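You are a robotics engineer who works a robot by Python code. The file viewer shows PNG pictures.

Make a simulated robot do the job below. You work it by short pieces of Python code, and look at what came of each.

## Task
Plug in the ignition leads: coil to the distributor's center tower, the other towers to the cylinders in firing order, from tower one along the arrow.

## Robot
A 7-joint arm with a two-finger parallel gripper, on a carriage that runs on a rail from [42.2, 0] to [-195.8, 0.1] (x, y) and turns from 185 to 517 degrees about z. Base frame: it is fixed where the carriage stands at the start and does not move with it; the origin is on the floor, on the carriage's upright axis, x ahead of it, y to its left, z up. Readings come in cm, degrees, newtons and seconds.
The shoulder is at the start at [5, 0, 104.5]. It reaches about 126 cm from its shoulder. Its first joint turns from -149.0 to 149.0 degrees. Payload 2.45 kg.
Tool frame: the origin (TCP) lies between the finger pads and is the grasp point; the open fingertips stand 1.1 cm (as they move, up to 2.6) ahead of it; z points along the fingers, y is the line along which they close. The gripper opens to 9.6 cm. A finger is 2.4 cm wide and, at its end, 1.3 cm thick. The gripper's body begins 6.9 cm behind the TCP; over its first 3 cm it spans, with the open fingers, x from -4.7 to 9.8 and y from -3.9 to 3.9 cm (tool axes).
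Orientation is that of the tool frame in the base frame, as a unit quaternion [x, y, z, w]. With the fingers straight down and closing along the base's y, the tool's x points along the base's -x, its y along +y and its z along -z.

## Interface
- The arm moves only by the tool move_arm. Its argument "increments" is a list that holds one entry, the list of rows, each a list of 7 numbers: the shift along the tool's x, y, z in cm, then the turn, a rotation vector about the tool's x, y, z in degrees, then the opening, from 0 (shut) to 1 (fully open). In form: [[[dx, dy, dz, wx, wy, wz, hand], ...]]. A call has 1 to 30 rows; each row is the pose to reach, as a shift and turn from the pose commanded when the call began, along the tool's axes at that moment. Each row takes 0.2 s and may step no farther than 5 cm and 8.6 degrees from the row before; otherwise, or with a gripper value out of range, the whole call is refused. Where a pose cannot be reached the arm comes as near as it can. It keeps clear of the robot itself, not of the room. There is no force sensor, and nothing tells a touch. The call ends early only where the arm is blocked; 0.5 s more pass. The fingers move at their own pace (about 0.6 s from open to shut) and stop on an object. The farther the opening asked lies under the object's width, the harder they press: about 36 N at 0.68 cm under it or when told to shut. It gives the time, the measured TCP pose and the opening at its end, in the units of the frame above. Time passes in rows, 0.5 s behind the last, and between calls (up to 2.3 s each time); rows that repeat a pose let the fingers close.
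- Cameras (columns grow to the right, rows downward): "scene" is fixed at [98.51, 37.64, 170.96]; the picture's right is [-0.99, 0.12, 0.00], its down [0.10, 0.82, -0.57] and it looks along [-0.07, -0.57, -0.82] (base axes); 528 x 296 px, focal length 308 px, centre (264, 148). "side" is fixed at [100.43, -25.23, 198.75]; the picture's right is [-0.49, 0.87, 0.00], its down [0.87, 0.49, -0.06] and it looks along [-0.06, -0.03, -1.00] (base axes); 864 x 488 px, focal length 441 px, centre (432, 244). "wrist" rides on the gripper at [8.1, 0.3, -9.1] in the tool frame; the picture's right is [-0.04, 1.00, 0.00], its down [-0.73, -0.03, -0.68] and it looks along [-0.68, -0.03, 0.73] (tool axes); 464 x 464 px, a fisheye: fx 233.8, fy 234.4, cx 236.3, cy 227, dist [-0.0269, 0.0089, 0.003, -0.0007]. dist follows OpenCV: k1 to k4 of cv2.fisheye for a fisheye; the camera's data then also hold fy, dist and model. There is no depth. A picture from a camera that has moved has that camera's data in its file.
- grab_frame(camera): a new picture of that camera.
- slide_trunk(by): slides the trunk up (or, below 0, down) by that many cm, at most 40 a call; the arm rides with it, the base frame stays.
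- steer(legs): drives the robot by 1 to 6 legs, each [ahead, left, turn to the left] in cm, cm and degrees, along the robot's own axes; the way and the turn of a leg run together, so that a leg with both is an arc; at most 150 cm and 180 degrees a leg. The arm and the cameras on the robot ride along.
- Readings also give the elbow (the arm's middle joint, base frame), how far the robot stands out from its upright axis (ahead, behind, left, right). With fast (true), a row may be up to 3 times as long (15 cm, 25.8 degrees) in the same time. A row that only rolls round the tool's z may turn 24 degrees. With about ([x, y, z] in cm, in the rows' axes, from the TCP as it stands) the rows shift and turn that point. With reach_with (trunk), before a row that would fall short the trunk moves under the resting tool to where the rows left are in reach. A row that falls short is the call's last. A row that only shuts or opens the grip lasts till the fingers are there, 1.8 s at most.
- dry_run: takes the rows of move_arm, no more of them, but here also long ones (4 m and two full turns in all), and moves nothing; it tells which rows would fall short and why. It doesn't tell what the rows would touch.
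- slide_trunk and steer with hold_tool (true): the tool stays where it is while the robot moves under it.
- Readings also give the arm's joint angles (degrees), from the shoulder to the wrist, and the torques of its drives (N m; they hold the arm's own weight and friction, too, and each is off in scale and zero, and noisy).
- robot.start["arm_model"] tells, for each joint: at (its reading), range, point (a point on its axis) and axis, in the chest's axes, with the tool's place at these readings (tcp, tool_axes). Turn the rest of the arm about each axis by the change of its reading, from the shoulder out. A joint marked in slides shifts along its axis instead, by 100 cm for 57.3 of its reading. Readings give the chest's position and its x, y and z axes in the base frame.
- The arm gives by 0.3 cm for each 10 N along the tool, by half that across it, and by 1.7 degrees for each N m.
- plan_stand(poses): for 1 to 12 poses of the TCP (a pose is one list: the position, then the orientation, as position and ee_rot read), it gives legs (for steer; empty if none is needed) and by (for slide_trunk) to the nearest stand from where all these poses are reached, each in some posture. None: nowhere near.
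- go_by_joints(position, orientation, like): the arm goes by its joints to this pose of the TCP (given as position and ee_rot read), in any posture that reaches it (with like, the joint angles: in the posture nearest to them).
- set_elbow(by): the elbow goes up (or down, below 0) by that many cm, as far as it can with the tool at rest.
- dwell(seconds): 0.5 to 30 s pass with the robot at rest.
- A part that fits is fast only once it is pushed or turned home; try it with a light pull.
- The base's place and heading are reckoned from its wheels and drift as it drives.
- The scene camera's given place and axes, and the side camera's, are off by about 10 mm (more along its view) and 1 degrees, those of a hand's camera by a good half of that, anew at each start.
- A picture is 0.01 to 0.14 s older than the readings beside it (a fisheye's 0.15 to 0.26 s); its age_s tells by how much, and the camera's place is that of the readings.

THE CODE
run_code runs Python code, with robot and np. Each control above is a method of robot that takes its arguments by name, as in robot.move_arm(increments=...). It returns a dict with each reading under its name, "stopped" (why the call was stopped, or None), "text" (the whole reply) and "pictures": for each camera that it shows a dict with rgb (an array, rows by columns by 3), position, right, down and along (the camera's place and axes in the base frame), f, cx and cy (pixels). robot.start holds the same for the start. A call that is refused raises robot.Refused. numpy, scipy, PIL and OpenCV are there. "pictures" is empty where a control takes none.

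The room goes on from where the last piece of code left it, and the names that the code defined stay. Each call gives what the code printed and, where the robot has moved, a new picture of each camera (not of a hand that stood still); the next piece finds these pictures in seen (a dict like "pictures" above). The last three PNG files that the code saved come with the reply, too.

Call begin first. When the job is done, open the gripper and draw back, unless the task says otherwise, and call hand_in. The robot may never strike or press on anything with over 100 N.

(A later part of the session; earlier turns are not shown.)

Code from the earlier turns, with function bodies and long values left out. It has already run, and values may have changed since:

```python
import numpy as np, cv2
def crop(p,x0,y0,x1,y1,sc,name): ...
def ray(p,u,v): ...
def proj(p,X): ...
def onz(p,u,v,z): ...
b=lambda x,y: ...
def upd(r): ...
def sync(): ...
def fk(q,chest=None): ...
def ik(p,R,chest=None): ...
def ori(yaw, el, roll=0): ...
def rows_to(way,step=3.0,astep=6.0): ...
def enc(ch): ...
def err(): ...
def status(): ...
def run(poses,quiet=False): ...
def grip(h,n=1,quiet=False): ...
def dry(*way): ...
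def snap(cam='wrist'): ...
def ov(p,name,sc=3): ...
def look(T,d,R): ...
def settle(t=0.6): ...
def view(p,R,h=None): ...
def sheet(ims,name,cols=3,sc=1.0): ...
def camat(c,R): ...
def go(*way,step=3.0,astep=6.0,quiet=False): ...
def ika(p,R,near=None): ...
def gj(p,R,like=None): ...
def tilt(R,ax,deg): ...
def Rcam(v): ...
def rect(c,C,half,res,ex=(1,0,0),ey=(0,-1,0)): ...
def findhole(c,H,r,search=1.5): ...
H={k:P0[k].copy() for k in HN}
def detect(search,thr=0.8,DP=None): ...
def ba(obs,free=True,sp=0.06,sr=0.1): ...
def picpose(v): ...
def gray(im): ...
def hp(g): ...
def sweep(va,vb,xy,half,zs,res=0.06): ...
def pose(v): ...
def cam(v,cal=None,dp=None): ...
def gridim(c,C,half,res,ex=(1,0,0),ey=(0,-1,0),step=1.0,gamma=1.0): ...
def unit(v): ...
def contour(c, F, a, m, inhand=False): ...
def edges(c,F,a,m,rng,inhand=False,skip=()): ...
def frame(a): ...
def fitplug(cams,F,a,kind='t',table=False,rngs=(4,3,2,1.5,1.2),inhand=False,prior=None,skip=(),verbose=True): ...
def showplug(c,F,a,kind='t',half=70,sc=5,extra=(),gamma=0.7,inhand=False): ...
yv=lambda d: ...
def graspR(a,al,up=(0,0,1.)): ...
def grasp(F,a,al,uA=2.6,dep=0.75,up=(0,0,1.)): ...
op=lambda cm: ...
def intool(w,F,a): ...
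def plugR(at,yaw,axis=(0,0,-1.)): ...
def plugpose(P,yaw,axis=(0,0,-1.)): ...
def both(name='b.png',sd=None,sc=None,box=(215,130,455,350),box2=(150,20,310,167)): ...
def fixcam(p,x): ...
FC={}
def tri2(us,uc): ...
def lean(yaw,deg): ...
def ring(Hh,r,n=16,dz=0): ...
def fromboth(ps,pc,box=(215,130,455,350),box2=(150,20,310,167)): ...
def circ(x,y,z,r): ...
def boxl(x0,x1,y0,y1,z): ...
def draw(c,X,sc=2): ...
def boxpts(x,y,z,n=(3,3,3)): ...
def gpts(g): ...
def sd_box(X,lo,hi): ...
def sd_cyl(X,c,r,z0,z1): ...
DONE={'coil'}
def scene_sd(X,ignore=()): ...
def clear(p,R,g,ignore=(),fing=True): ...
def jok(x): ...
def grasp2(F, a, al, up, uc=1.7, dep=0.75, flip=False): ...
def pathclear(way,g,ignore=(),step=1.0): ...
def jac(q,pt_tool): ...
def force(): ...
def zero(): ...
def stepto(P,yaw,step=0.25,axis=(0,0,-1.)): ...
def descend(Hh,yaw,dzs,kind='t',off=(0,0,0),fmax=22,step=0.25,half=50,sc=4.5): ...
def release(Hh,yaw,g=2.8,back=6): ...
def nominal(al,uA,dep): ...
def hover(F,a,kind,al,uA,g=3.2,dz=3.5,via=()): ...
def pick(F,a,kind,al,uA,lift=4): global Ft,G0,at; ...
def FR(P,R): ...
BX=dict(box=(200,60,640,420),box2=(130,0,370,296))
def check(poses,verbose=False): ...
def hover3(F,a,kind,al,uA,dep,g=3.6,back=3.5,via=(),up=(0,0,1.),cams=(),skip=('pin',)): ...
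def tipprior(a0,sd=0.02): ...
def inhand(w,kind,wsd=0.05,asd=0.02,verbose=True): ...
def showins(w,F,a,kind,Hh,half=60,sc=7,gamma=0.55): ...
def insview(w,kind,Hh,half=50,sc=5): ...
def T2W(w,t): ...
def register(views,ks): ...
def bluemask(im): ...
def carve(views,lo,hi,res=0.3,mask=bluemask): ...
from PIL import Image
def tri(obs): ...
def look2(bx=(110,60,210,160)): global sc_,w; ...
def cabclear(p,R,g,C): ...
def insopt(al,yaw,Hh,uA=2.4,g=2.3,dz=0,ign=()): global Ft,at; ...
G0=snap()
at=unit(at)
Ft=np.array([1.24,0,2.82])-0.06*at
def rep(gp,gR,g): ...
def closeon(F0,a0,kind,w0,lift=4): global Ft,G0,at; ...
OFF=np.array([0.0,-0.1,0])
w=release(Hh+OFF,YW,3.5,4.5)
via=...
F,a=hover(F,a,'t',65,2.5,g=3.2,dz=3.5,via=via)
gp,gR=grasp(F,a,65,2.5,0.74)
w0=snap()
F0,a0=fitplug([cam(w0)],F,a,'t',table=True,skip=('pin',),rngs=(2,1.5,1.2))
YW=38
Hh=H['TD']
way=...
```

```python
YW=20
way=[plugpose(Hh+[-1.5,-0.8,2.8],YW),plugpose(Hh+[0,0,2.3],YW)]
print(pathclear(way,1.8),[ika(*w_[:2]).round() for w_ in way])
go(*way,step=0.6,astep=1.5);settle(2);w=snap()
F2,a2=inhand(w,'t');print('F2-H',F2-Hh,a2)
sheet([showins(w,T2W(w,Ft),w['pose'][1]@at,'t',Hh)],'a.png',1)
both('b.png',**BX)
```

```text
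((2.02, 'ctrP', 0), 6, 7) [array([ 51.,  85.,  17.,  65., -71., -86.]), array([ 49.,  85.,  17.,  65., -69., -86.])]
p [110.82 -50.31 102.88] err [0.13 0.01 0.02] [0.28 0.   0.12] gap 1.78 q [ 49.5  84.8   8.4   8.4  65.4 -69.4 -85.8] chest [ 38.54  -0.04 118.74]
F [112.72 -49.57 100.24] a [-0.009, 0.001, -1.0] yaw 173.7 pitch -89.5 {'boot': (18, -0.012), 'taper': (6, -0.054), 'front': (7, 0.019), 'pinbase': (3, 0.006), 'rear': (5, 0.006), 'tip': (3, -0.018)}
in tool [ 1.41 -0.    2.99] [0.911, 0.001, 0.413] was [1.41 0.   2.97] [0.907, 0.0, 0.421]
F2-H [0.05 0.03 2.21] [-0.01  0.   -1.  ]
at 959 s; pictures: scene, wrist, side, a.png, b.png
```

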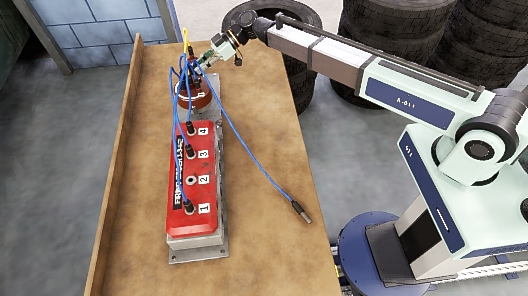

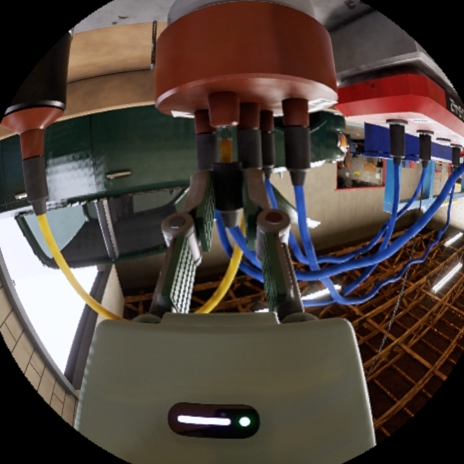

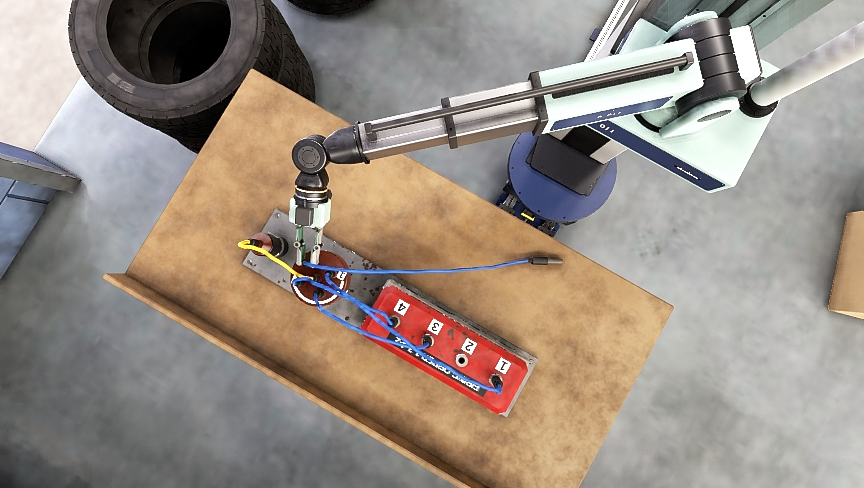

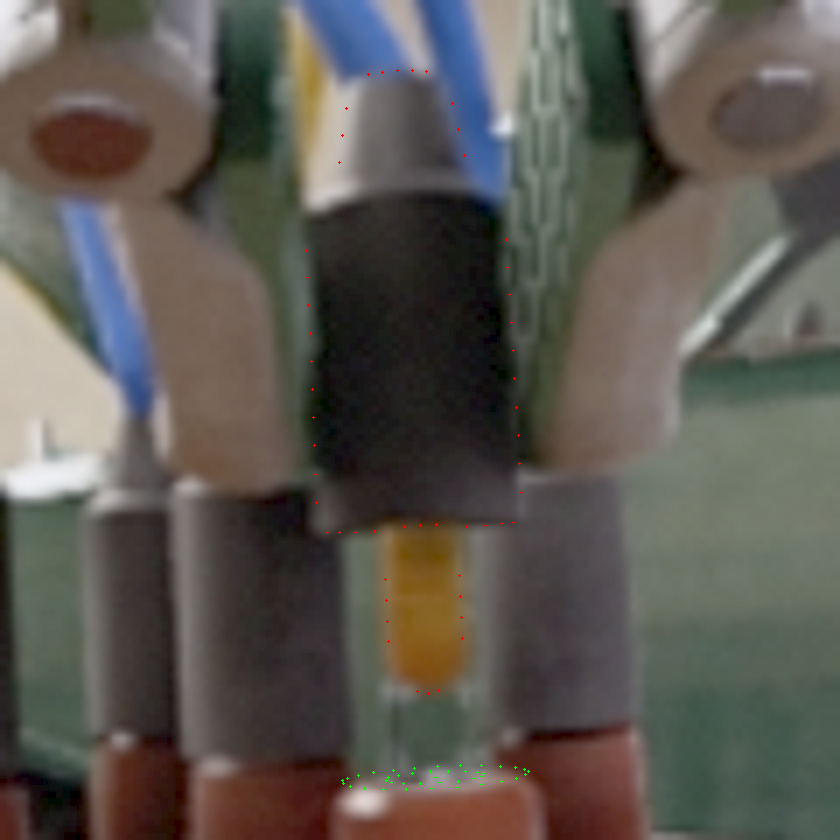

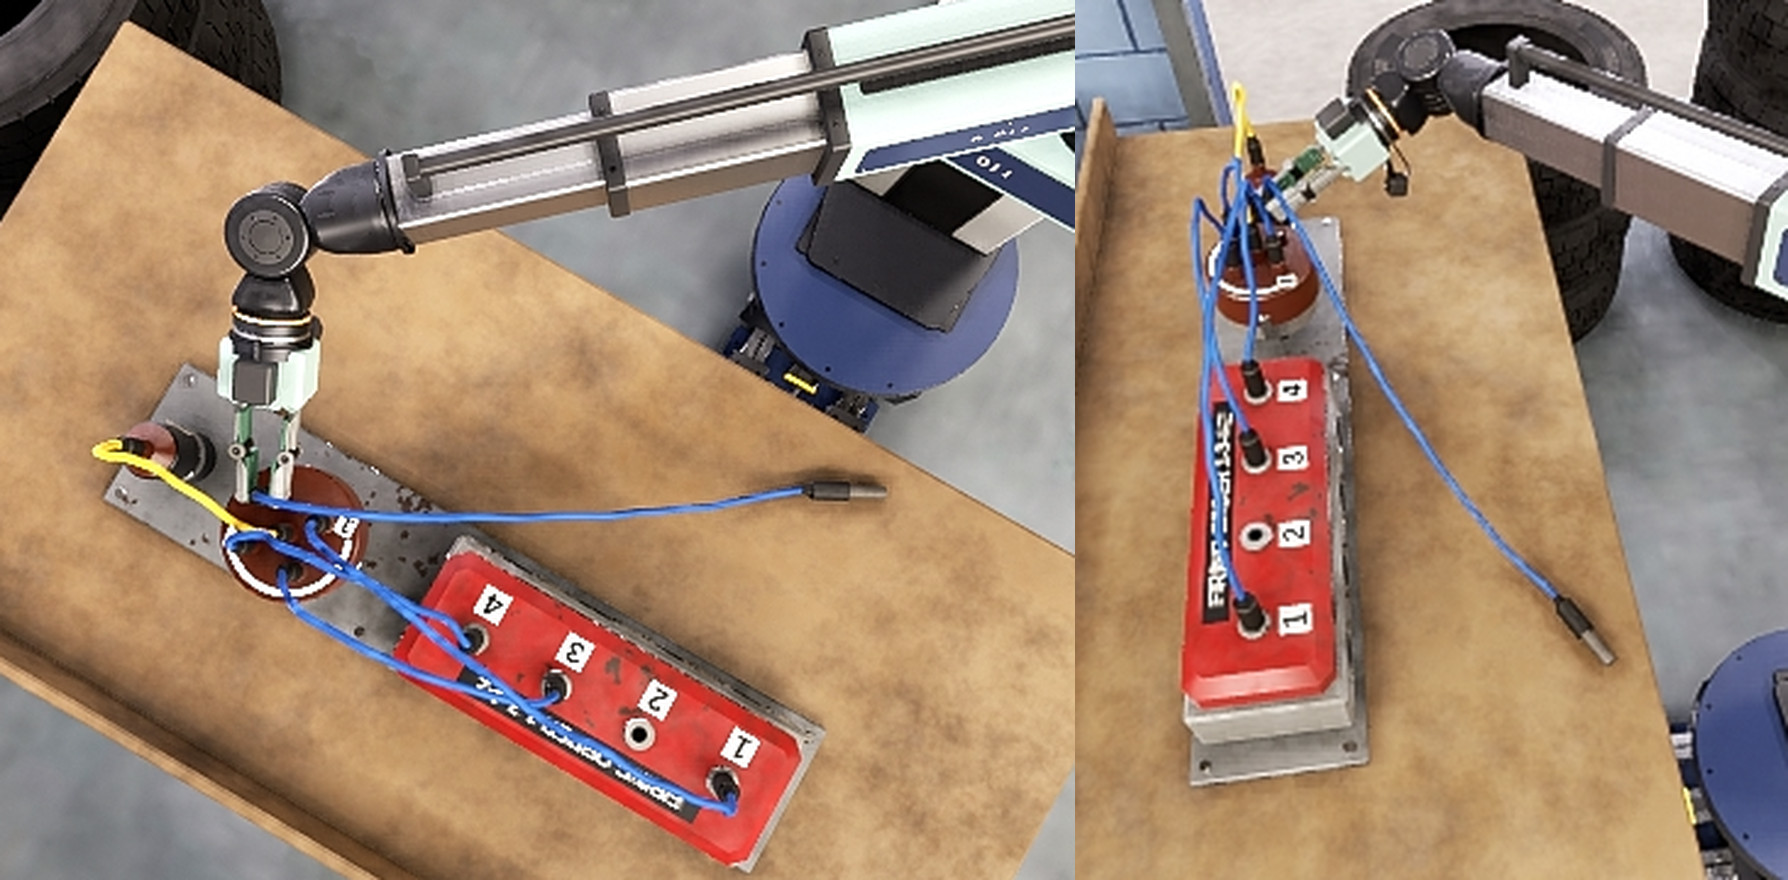

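```python
OFF=np.array([0,-0.06,0])
go(plugpose(Hh+OFF+[0,0,1.8],YW),step=0.25,quiet=True);settle();zero()
w=descend(Hh,YW,(1.3,0.9,0.5,0.2),'t',off=OFF,fmax=14)
```

```text
cmd [112.67 -49.66  99.32] F-cmd [ 0.1  -0.01 -0.11] force on tool [-0.6  1.1  0.3] rot [0.31 0.01 0.28] gap 1.78
cmd [112.67 -49.66  98.92] F-cmd [-0.04  0.06 -0.05] force on tool [-1.2  0.5  3.3] rot [ 0.33 -0.05  0.29] gap 1.78
cmd [112.67 -49.66  98.52] F-cmd [0.05 0.06 0.04] force on tool [-1.7  0.1  4.6] rot [ 0.33 -0.05  0.29] gap 1.78
cmd [112.67 -49.66  98.22] F-cmd [-0.02  0.01  0.27] force on tool [-1.  -0.5  8.6] rot [ 0.45 -0.39  0.18] gap 1.78
at 970 s; pictures: scene, wrist, side, a.png
```

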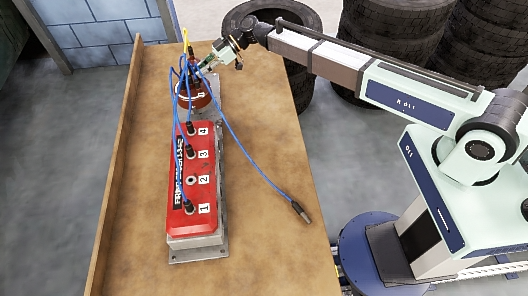

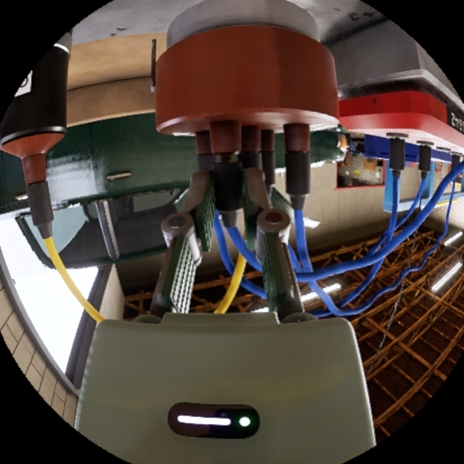

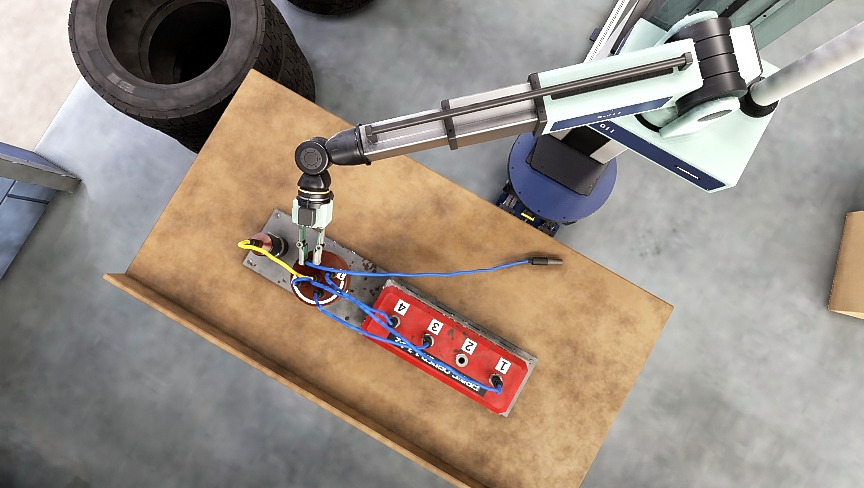

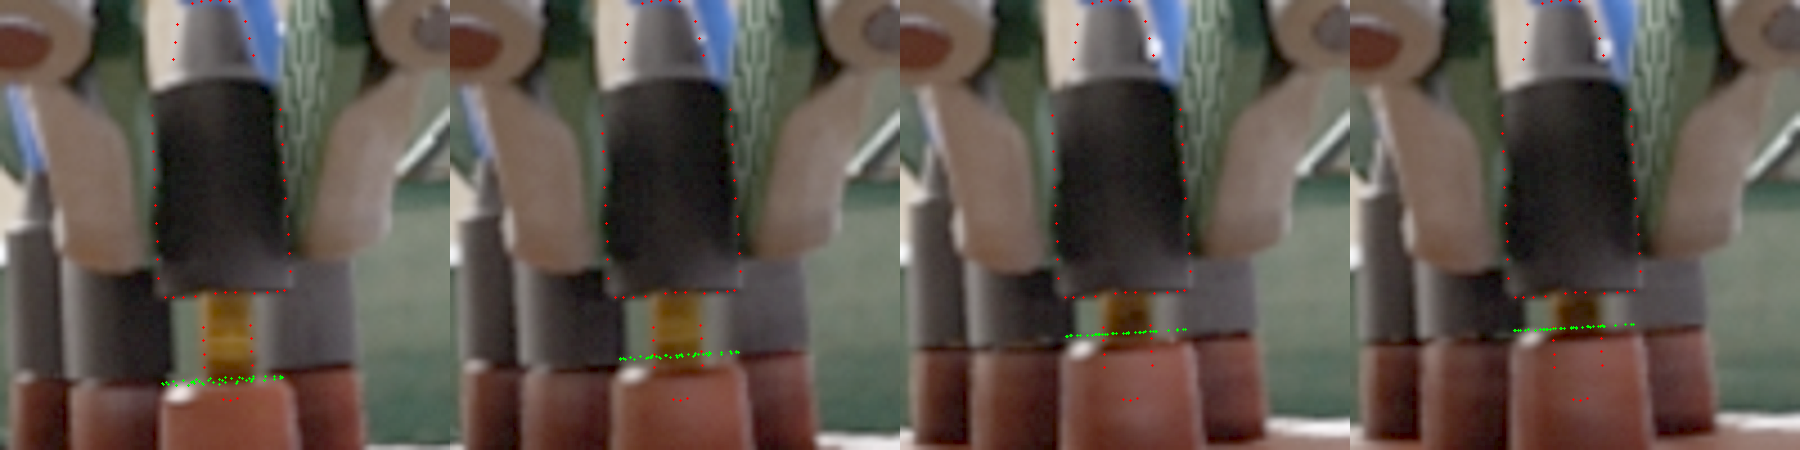

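```python
w=descend(Hh,YW,(-0.1,-0.35,-0.6,-0.85,-0.1,0.25),'t',off=OFF,fmax=27)
```

```text
cmd [112.67 -49.66  97.92] F-cmd [0.05 0.05 0.25] force on tool [-0.  -0.1  8.6] rot [ 0.4  -0.46  0.3 ] gap 1.78
cmd [112.67 -49.66  97.67] F-cmd [-0.02  0.09  0.28] force on tool [-0.4  0.   8.6] rot [ 0.4  -0.46  0.3 ] gap 1.78
cmd [112.67 -49.66  97.42] F-cmd [0.04 0.11 0.54] force on tool [ 1.3  0.1 15. ] rot [ 0.46 -0.65  0.02] gap 1.78
cmd [112.67 -49.66  97.17] F-cmd [0.02 0.09 0.77] force on tool [ 2.4 -0.1 19.6] rot [ 0.53 -1.05  0.02] gap 1.78
cmd [112.67 -49.66  97.92] F-cmd [0.02 0.1  0.01] force on tool [-0.3  0.5  4.1] rot [ 0.31 -0.16  0.13] gap 1.78
cmd [112.67 -49.66  98.27] F-cmd [ 0.04  0.13 -0.34] force on tool [-1.3  0.3 -6.9] rot [ 0.08  0.38 -0.1 ] gap 1.78
at 976 s; pictures: scene, wrist, side, a.png
```

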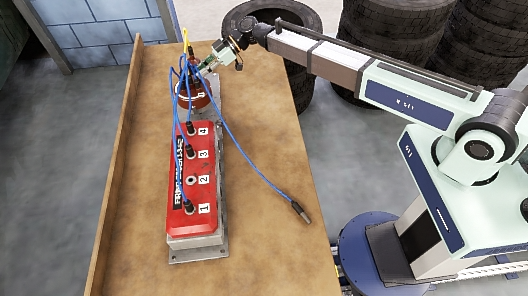

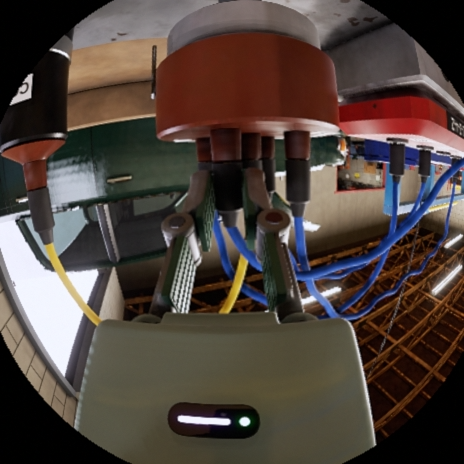

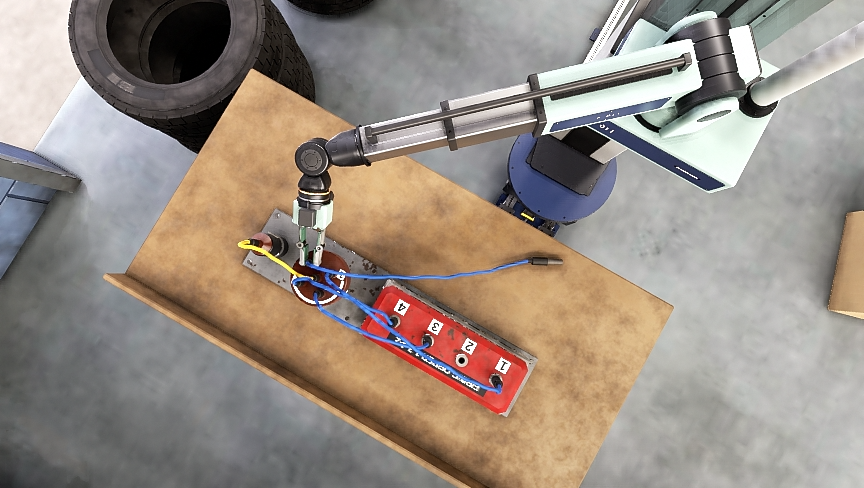

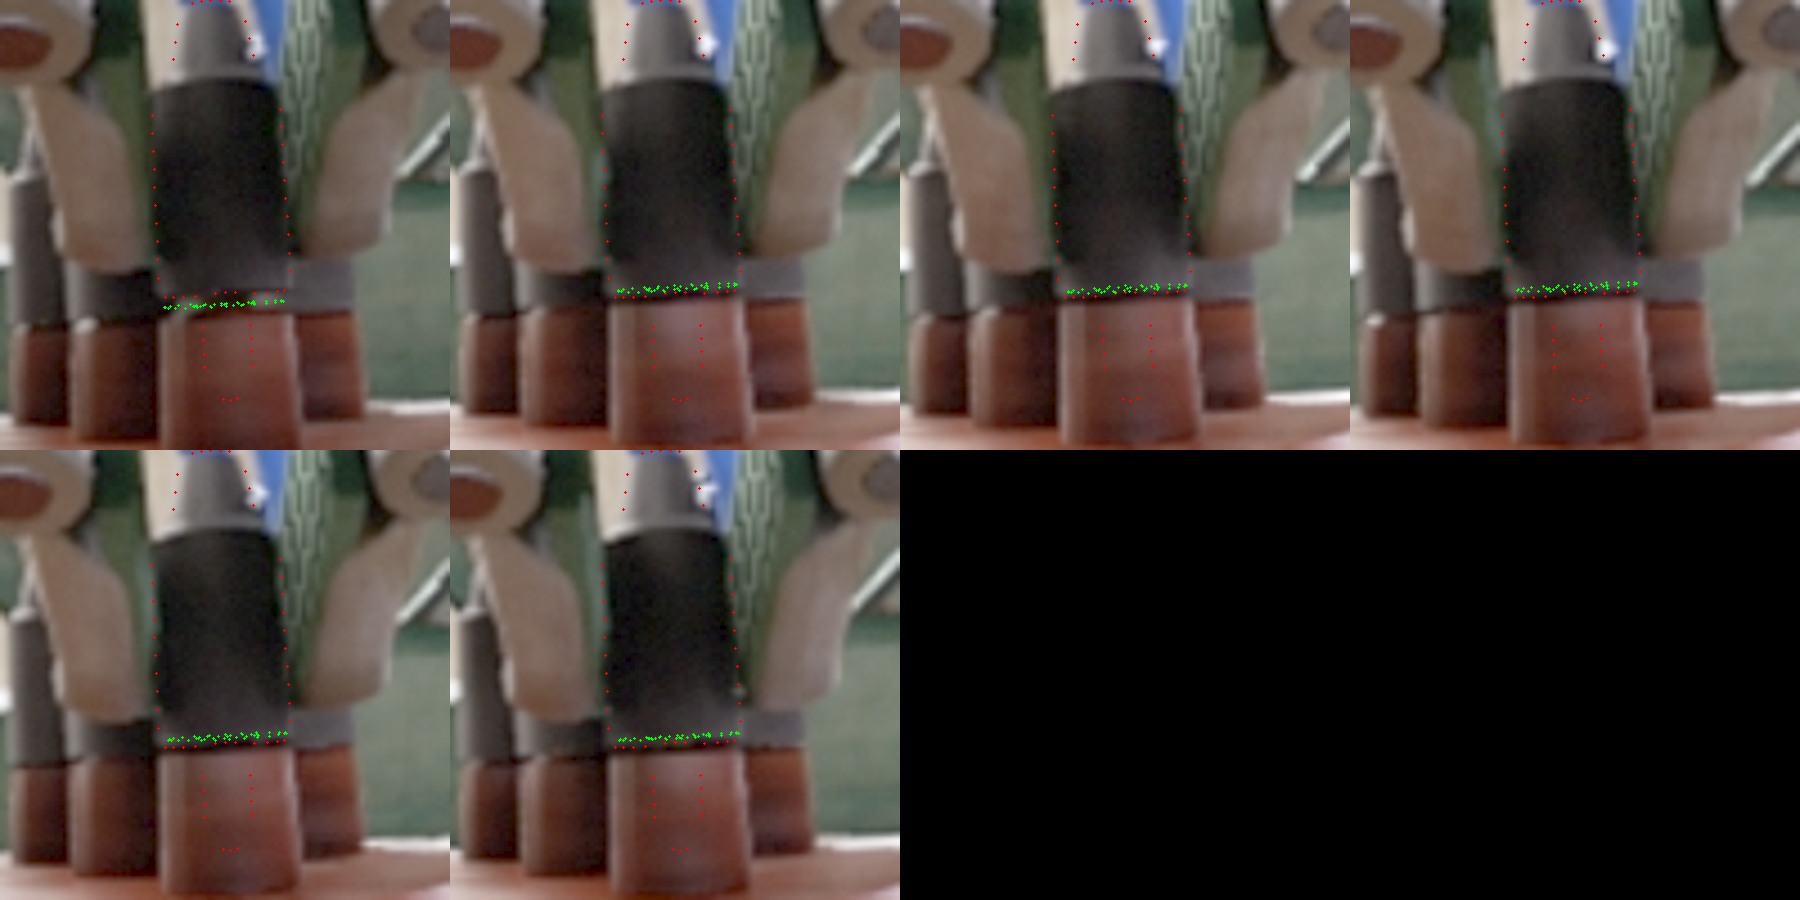

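```python
w=release(Hh+OFF,YW,2.5,6);DONE.add('TD');wTD=w
Image.fromarray(w['rgb']).crop((130,60,330,260)).rotate(180).resize((900,900),Image.LANCZOS).save('c.png')
sdv=fixcam(snap('side'),FC['side'])
P1=onz(sdv,547.5,261,83.0);P2=onz(sdv,530,260.5,83.0);a=unit(P1-P2);F=P1;print(F,a)
gp,gR=grasp(F,a,65,3.3,0.87);print(ika(gp,gR),ika(gp+[0,0,3.5],gR),ika(gp+[0,0,10],gR))
via=[(np.array([99,-50,110.]),ori(10,50)),(np.array([95,-28,108.]),ori(-20,85)),(np.array([89,-8,99.]),ori(-55,108))]
print([ika(*w_[:2]).round() for w_ in via])
F,a=hover(F,a,'s',65,3.3,g=3.6,dz=3.5,via=via)
```

```text
[83.57 -0.17 83.  ] [-0.47  0.88  0.  ]
[ 13.73  73.44   1.92  18.37 -90.67  45.62] [ 13.73  77.41   1.42  18.43 -94.44  46.87] [  13.73   85.09    0.85   18.77 -101.72   49.35]
[array([ 51.,  97.,  12.,  35., -78., -63.]), array([ 29., 101.,   7.,   1., -96.,  -9.]), array([  15.,   91.,    3.,   12., -105.,   41.])]
((3.68, 'table', 0), 68, 69)
p [85.44 -3.03 88.48] err [ 0.31  0.06 -0.01] [-0.26  0.06  0.14] gap 3.56 q [ 13.6  77.5   0.7   0.7  18.3 -94.3  47.1] chest [ 38.48   0.06 118.69]
F [83.71 -0.26 83.02] a [-0.463, 0.886, 0.0] yaw 117.6 pitch 0.0 {'boot': (20, 0.004), 'taper': (6, -0.012), 'front': (11, -0.007), 'rear': (5, -0.015), 'tip': (5, -0.008)}
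at 987 s; pictures: scene, wrist, side, c.png, a.png
```

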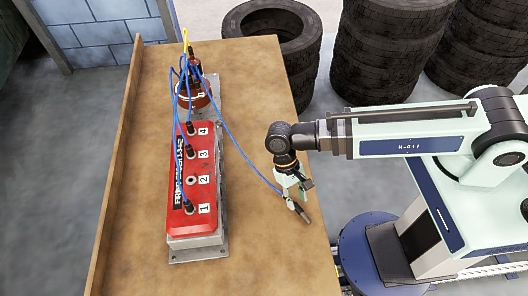

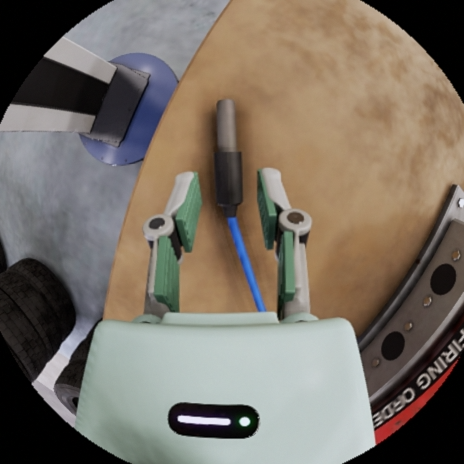

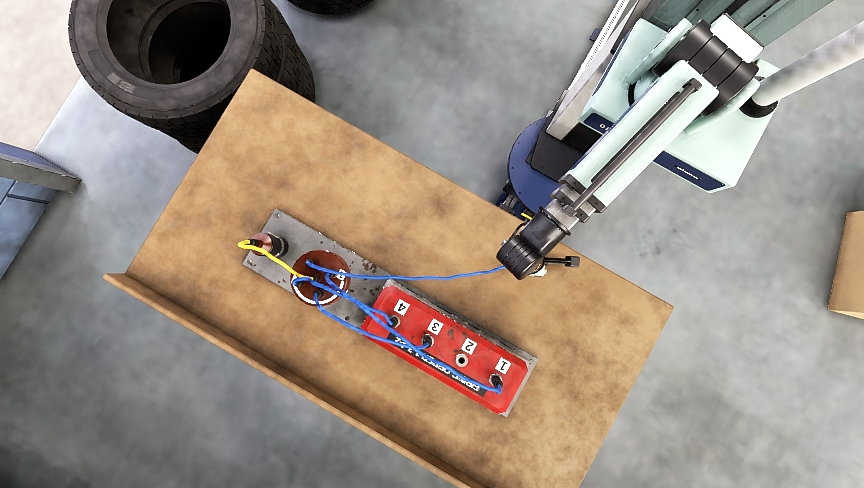

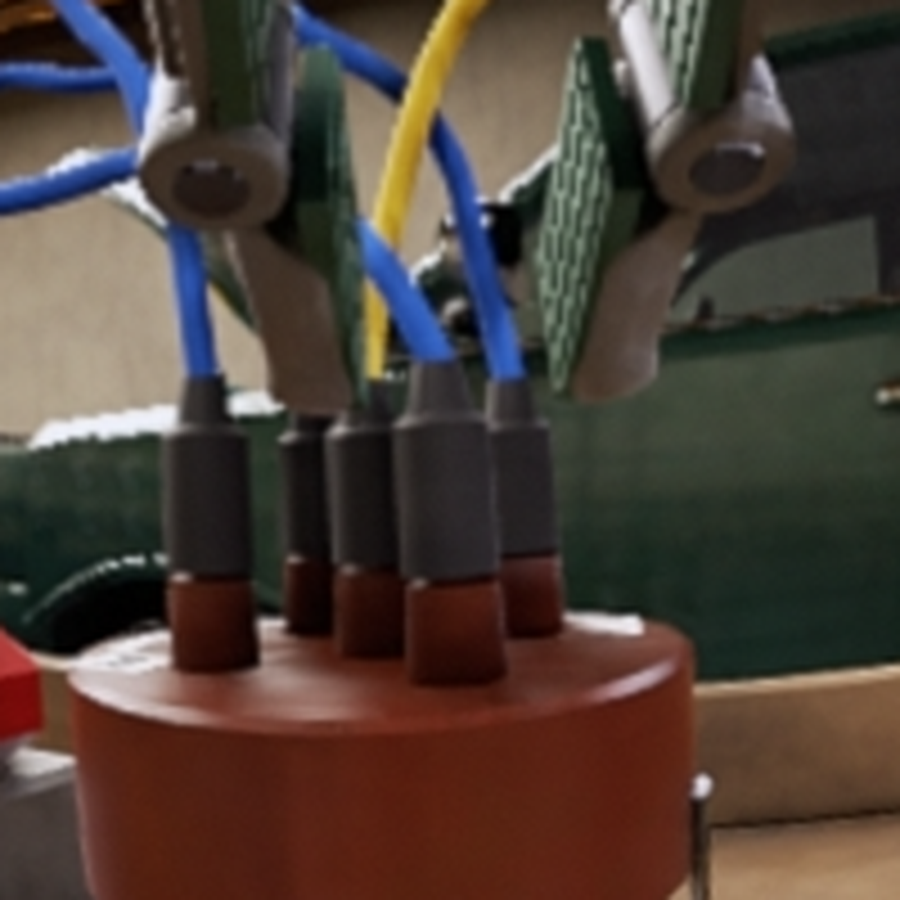

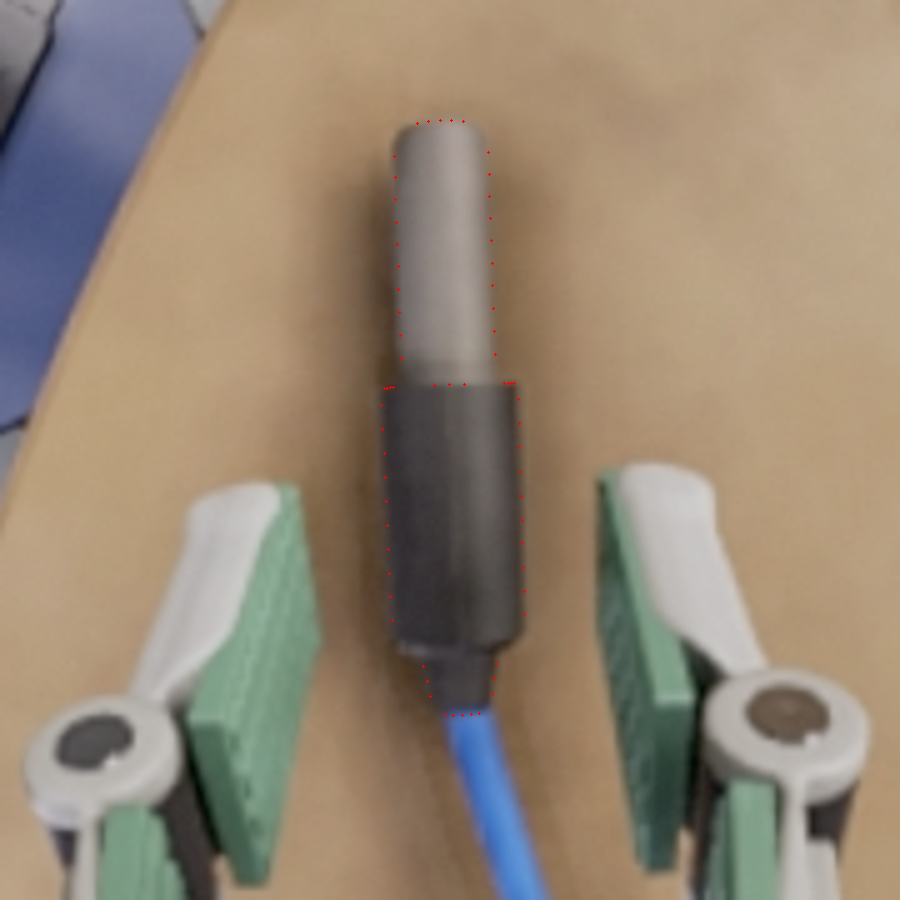

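```python
gp,gR=grasp(F,a,65,3.3,0.87)
go((gp+[0,0,1.2],gR),step=1,quiet=True);go((gp,gR),step=0.3,quiet=True);settle();w0=snap();status()
F0,a0=fitplug([cam(w0)],F,a,'s',table=True,skip=('pin',),rngs=(2,1.5,1.2))
closeon(F0,a0,'s',w0,lift=3)
for yw in (10,0,-10,-20): print(yw,*insopt(65,yw,H['c2'],uA=3.3,g=3.3))
```

```text
p [85.33 -3.11 84.99] err [ 0.09  0.08 -0.02] [ 0.34 -0.09  0.04] gap 3.56 q [ 13.9  73.4   1.    1.   18.7 -90.5  45.8] chest [ 38.48   0.06 118.69]
F [83.77 -0.24 83.02] a [-0.466, 0.885, 0.0] yaw 117.8 pitch 0.0 {'boot': (11, 0.012), 'taper': (6, -0.019), 'front': (11, -0.006), 'rear': (5, 0.0), 'tip': (5, 0.006)}
F [83.86 -0.18 83.02] a [-0.464, 0.886, 0.0] yaw 117.6 pitch 0.0 {'boot': (18, 0.009), 'taper': (6, -0.01), 'front': (11, 0.0), 'rear': (5, -0.019), 'tip': (5, -0.006)}
in tool [ 2.13 -0.08  3.16] [2.13 0.03 3.17] [0.91 0.   0.42] gap 2.02
F [83.85 -0.2  86.04] a [-0.463, 0.886, 0.005] yaw 117.6 pitch 0.3 {'boot': (20, 0.006), 'front': (11, 0.0), 'tip': (5, 0.0)}
in tool [2.14 0.02 3.15] [0.907, 0.001, 0.421] was [2.13 0.   3.17] [0.905, 0.0, 0.425]
10 {0: (1.1, 'c2'), 1: (3.9, 'cover'), 2: (5.5, 'cover'), 3: (8.1, 'cover'), 4: (7.2, 'cover')} [ 93.8 -12.9 108. ] [115.2 -18.4 103.4] [  14.   78.    4. -123.   27.  116.]
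0 {0: (1.1, 'c2'), 1: (3.9, 'cover'), 2: (5.8, 'cover'), 3: (8.2, 'cover'), 4: (7.3, 'cover')} [ 93.5  -9.1 108. ] [115.2 -13.1 103.3] [  10.   78.    3. -145.   16.  141.]
-10 {0: (1.1, 'c2'), 1: (3.9, 'cover'), 2: (5.5, 'cover'), 3: (8.1, 'cover'), 4: (6.9, 'cover')} [ 93.8  -5.3 108. ] [115.2  -7.6 103.4] [  6.  78.   3. -15. -14.  17.]
-20 {0: (1.1, 'c2'), 1: (3.8, 'c1P'), 2: (5.1, 'cover'), 3: (7.8, 'cover'), 4: (6.1, 'cover')} [ 94.8  -1.6 108. ] [115.2  -2.3 103.7] [  2.  78.   4. -50. -22.  56.]
at 994 s; pictures: scene, wrist, side, a.png
```

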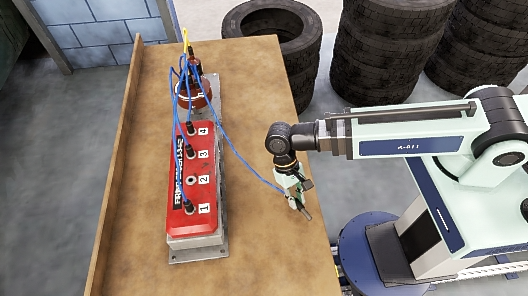

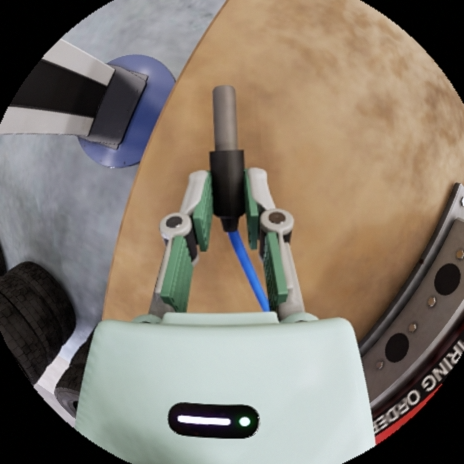

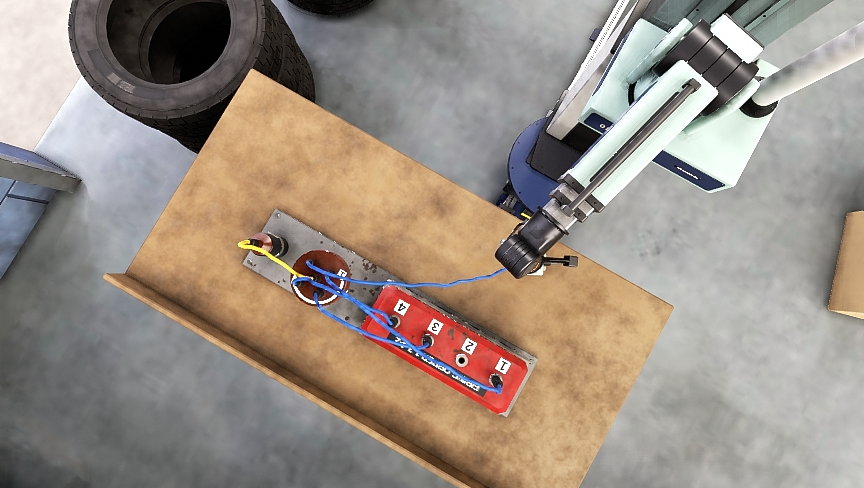

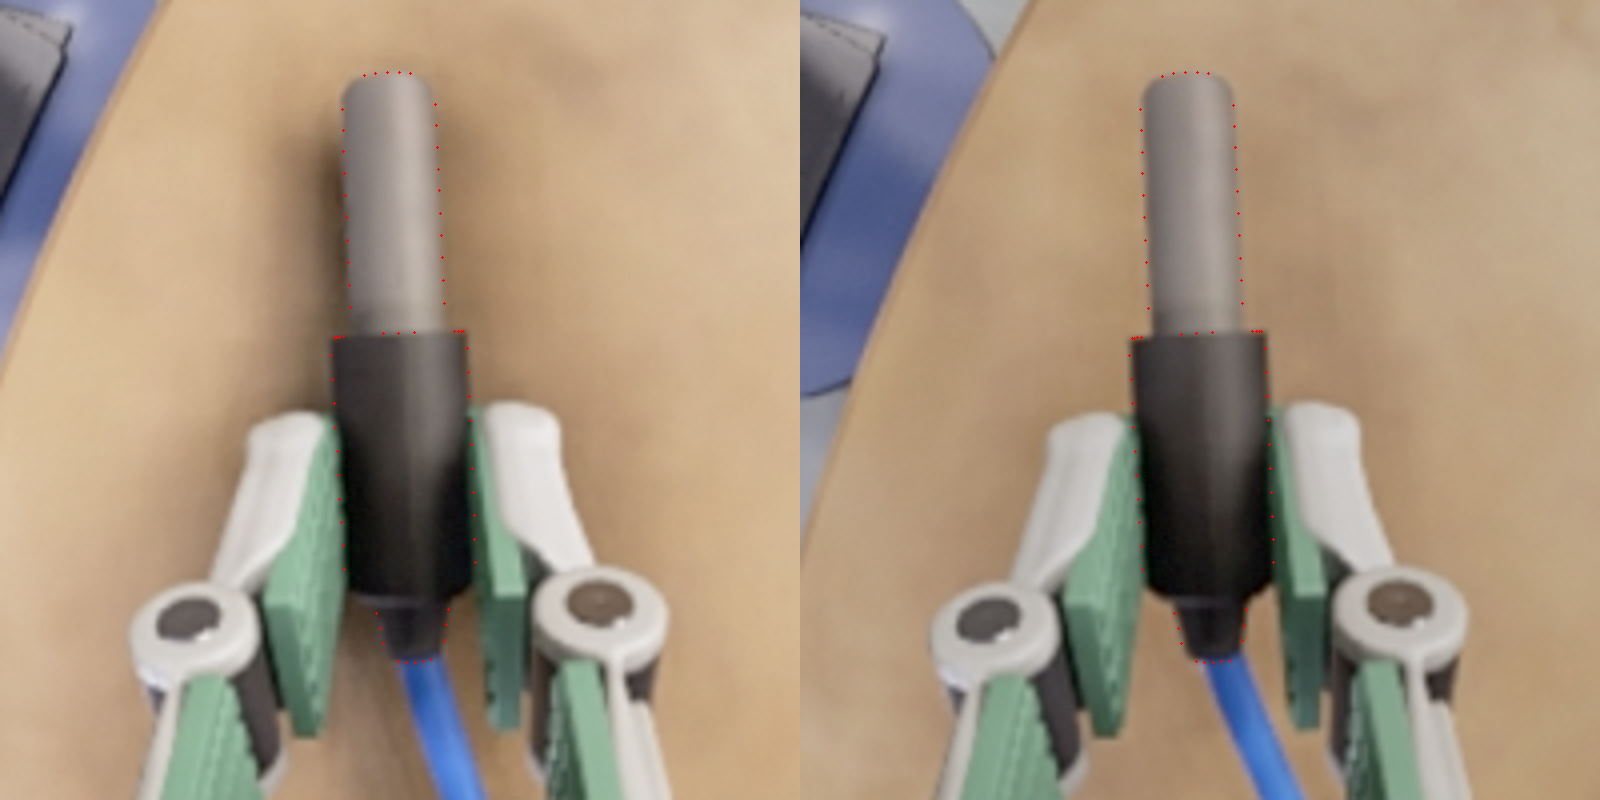

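```python
YW=-21;Hh=H['c2']
way=[FR(np.array([90,0,92.]),ori(-61,108)),FR(np.array([100,-1,101.]),ori(-50,78)),FR(np.array([108.5,-5,103.5]),ori(-33,45)),plugpose(Hh+[-2.0,0.8,6.2],YW),plugpose(Hh+[0,0,4.8],YW)]
print(pathclear(way,2.0),[ika(*w_[:2]).round() for w_ in way],clear(*plugpose(Hh,YW),3.3))
go(*way,step=1.2,astep=3.2);settle(2);w=snap()
F2,a2=inhand(w,'s');print('tip-H',F2+4*a2-Hh,a2)
sheet([showins(w,T2W(w,Ft),w['pose'][1]@at,'s',Hh,half=110,sc=4)],'a.png',1)
both('b.png',box=(260,220,560,440),box2=(130,20,290,270))
```

```text
((3.85, 'table', 0), 0, 42) [array([  9.,  86.,   3.,  14., -97.,  52.]), array([ -1.,  97.,   5.,  -9., -90.,  51.]), array([ -4.,  94.,   3., -30., -59.,  44.]), array([  1.,  85.,   2., -42., -28.,  48.]), array([  2.,  83.,   3., -43., -26.,  48.])] (1.1, 'c2', 0)
p [113.6   -8.34 103.44] err [ 0.2   0.04 -0.14] [ 0.16 -0.1   0.1 ] gap 2.02 q [  1.7  83.4   1.7   1.7 -42.6 -26.   48.2] chest [ 38.49   0.06 118.69]
F [115.41  -9.08 100.12] a [0.055, -0.017, -0.998] yaw -17.4 pitch -86.7 {'boot': (16, -0.0), 'front': (4, 0.009), 'tip': (5, -0.006)}
in tool [ 2.15 -0.01  3.32] [0.88, 0.001, 0.476] was [2.13 0.   3.17] [0.905, 0.0, 0.425]
tip-H [ 0.4  -0.07  0.63] [ 0.05 -0.02 -1.  ]
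at 1006 s; pictures: scene, wrist, side, a.png, b.png
```

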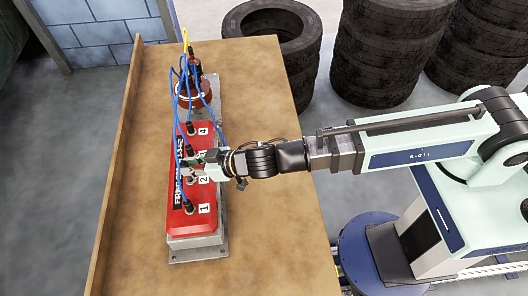

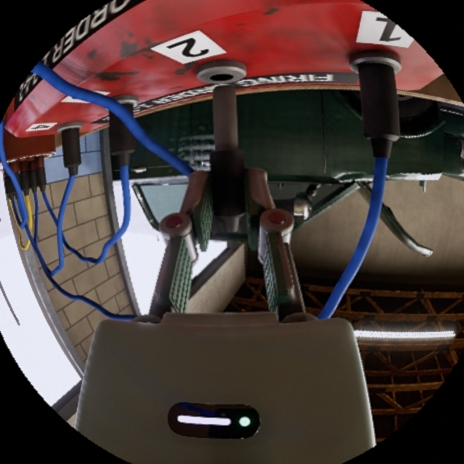

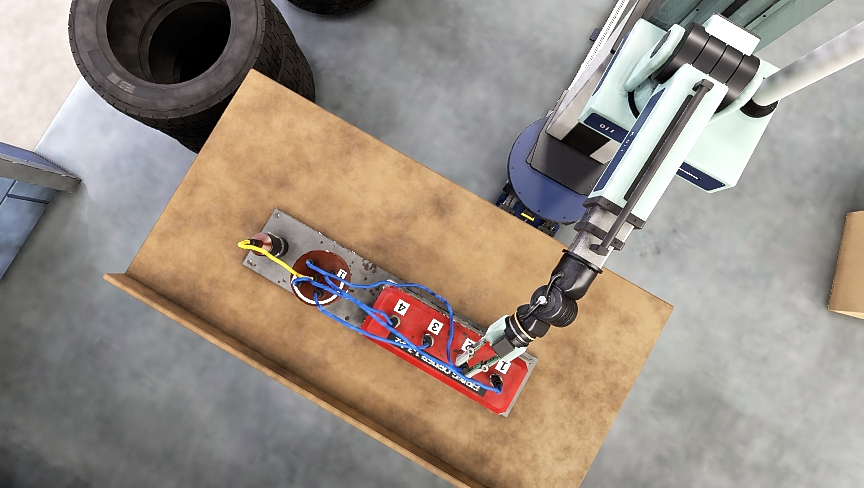

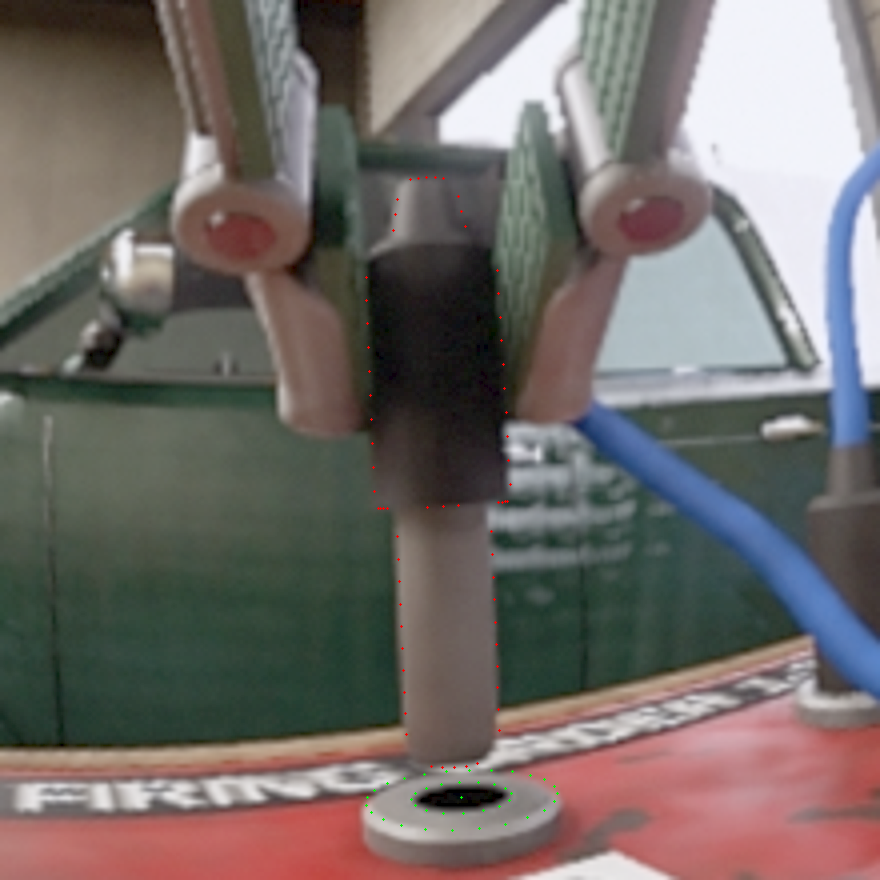

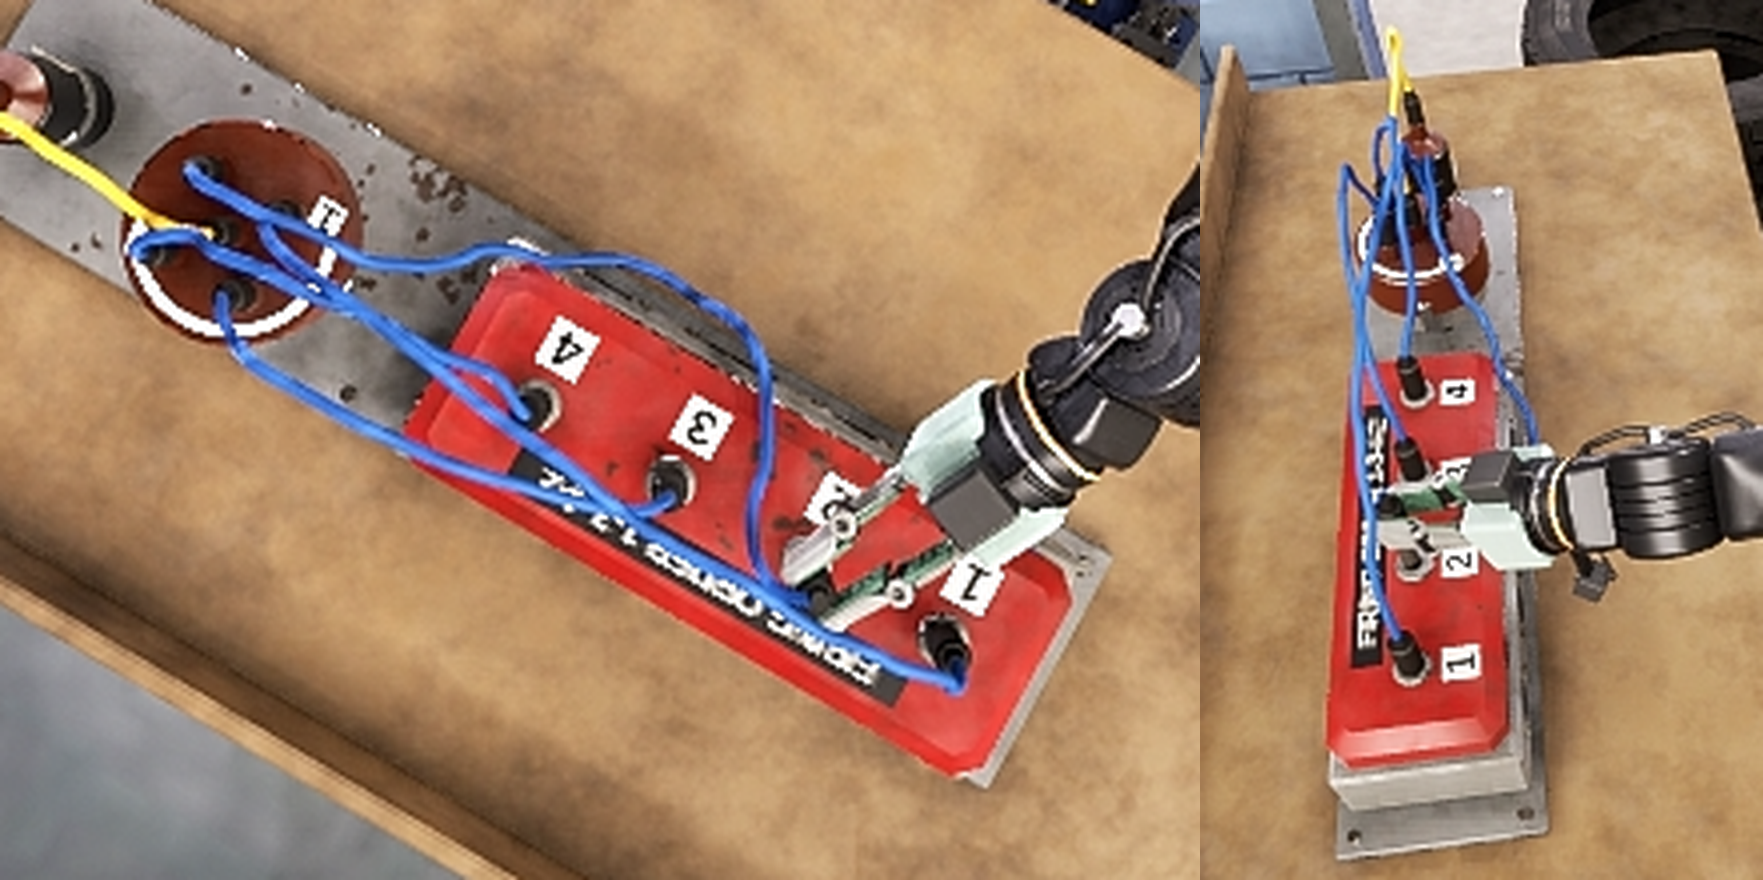

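```python
sd=snap('side');sc=snap('scene');w=snap()
A=Image.fromarray(sd['rgb']).crop((435,340,495,400)).resize((600,600),Image.LANCZOS)
B=Image.fromarray(sc['rgb']).crop((165,140,225,200)).resize((600,600),Image.LANCZOS)
wi=(255*(w['rgb']/255.)**0.55).astype(np.uint8)
C=Image.fromarray(wi).crop((150,120,290,260)).rotate(180).resize((600,600),Image.LANCZOS)
Image.fromarray(np.concatenate([np.array(A),np.array(B),np.array(C)],1)).save('a.png')
V=carve([cam(w),fixcam(sd,FC['side'])],(100,-35,85),(122,-5,112),0.25)
print(len(V))
for y_ in np.arange(-34,-8,1.5):
    m=(V[:,1]>=y_)&(V[:,1]<y_+1.5)&(V[:,2]<107)
    if m.sum(): print(y_,m.sum(),V[m].min(0),V[m].max(0))
```

```text
10577
-34.0 1163 [108.25 -34.    86.  ] [121.75 -32.75 106.75]
-32.5 1073 [107.75 -32.5   87.  ] [121.75 -31.25 106.75]
-31.0 1002 [107.5  -31.    87.75] [121.75 -29.75 106.75]
-29.5 657 [107.5 -29.5  89. ] [121.75 -28.25 106.75]
-28.0 507 [114. -28.  90.] [121.25 -26.75 103.75]
-26.5 480 [116.   -26.5   91.25] [120.75 -25.25 100.5 ]
-25.0 362 [116.25 -25.    92.  ] [120.5  -23.75 100.5 ]
-23.5 268 [117.   -23.5   92.75] [120.   -22.25 106.75]
-22.0 526 [115.75 -22.    93.75] [119.25 -20.75 106.75]
-20.5 634 [105.5  -20.5   94.75] [118.75 -19.25 106.75]
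-19.0 800 [105.5  -19.    95.75] [118.25 -17.75 106.25]
-17.5 287 [105.75 -17.5   93.5 ] [118.25 -16.25 106.  ]
-16.0 283 [107. -16.  94.] [118.   -14.75 106.  ]
-14.5 368 [109.75 -14.5   96.  ] [117.75 -13.25 104.75]
-13.0 33 [114.75 -13.   100.  ] [117.25 -12.   101.75]
at 1006 s; pictures: a.png
```

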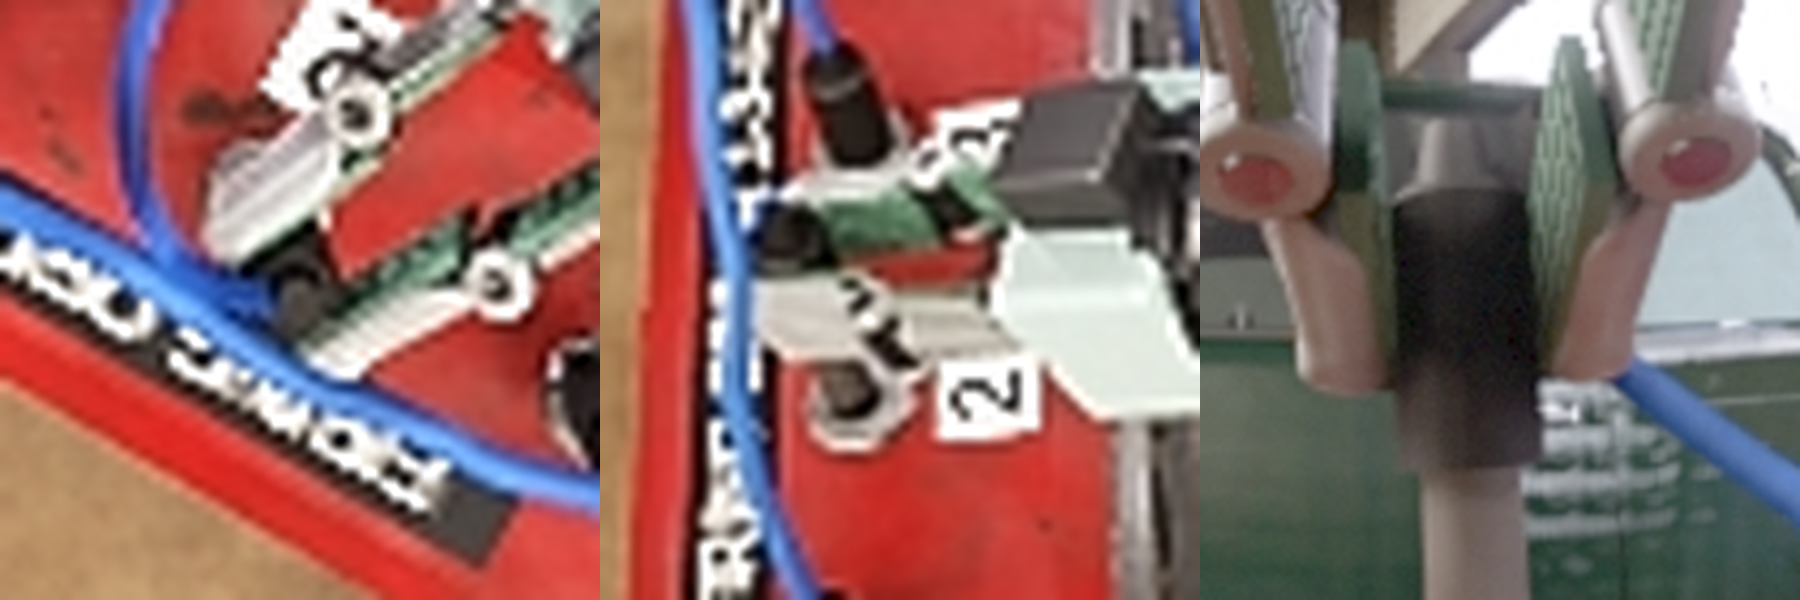

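```python
def gg(v,box=(200,75,255,235),k=6):
    x=(255*(v['rgb']/255.)**0.6).astype(np.uint8);return np.array(Image.fromarray(x).crop(box).resize(((box[2]-box[0])*k,(box[3]-box[1])*k),Image.BICUBIC))
I=np.concatenate([gg(G0),gg(w)],1)
for yy in (85.5,149,215,229): I[int((yy-75)*6),::3]=(255,0,0)
Image.fromarray(I).save('a.png')
```

```text
at 1006 s; pictures: a.png
```

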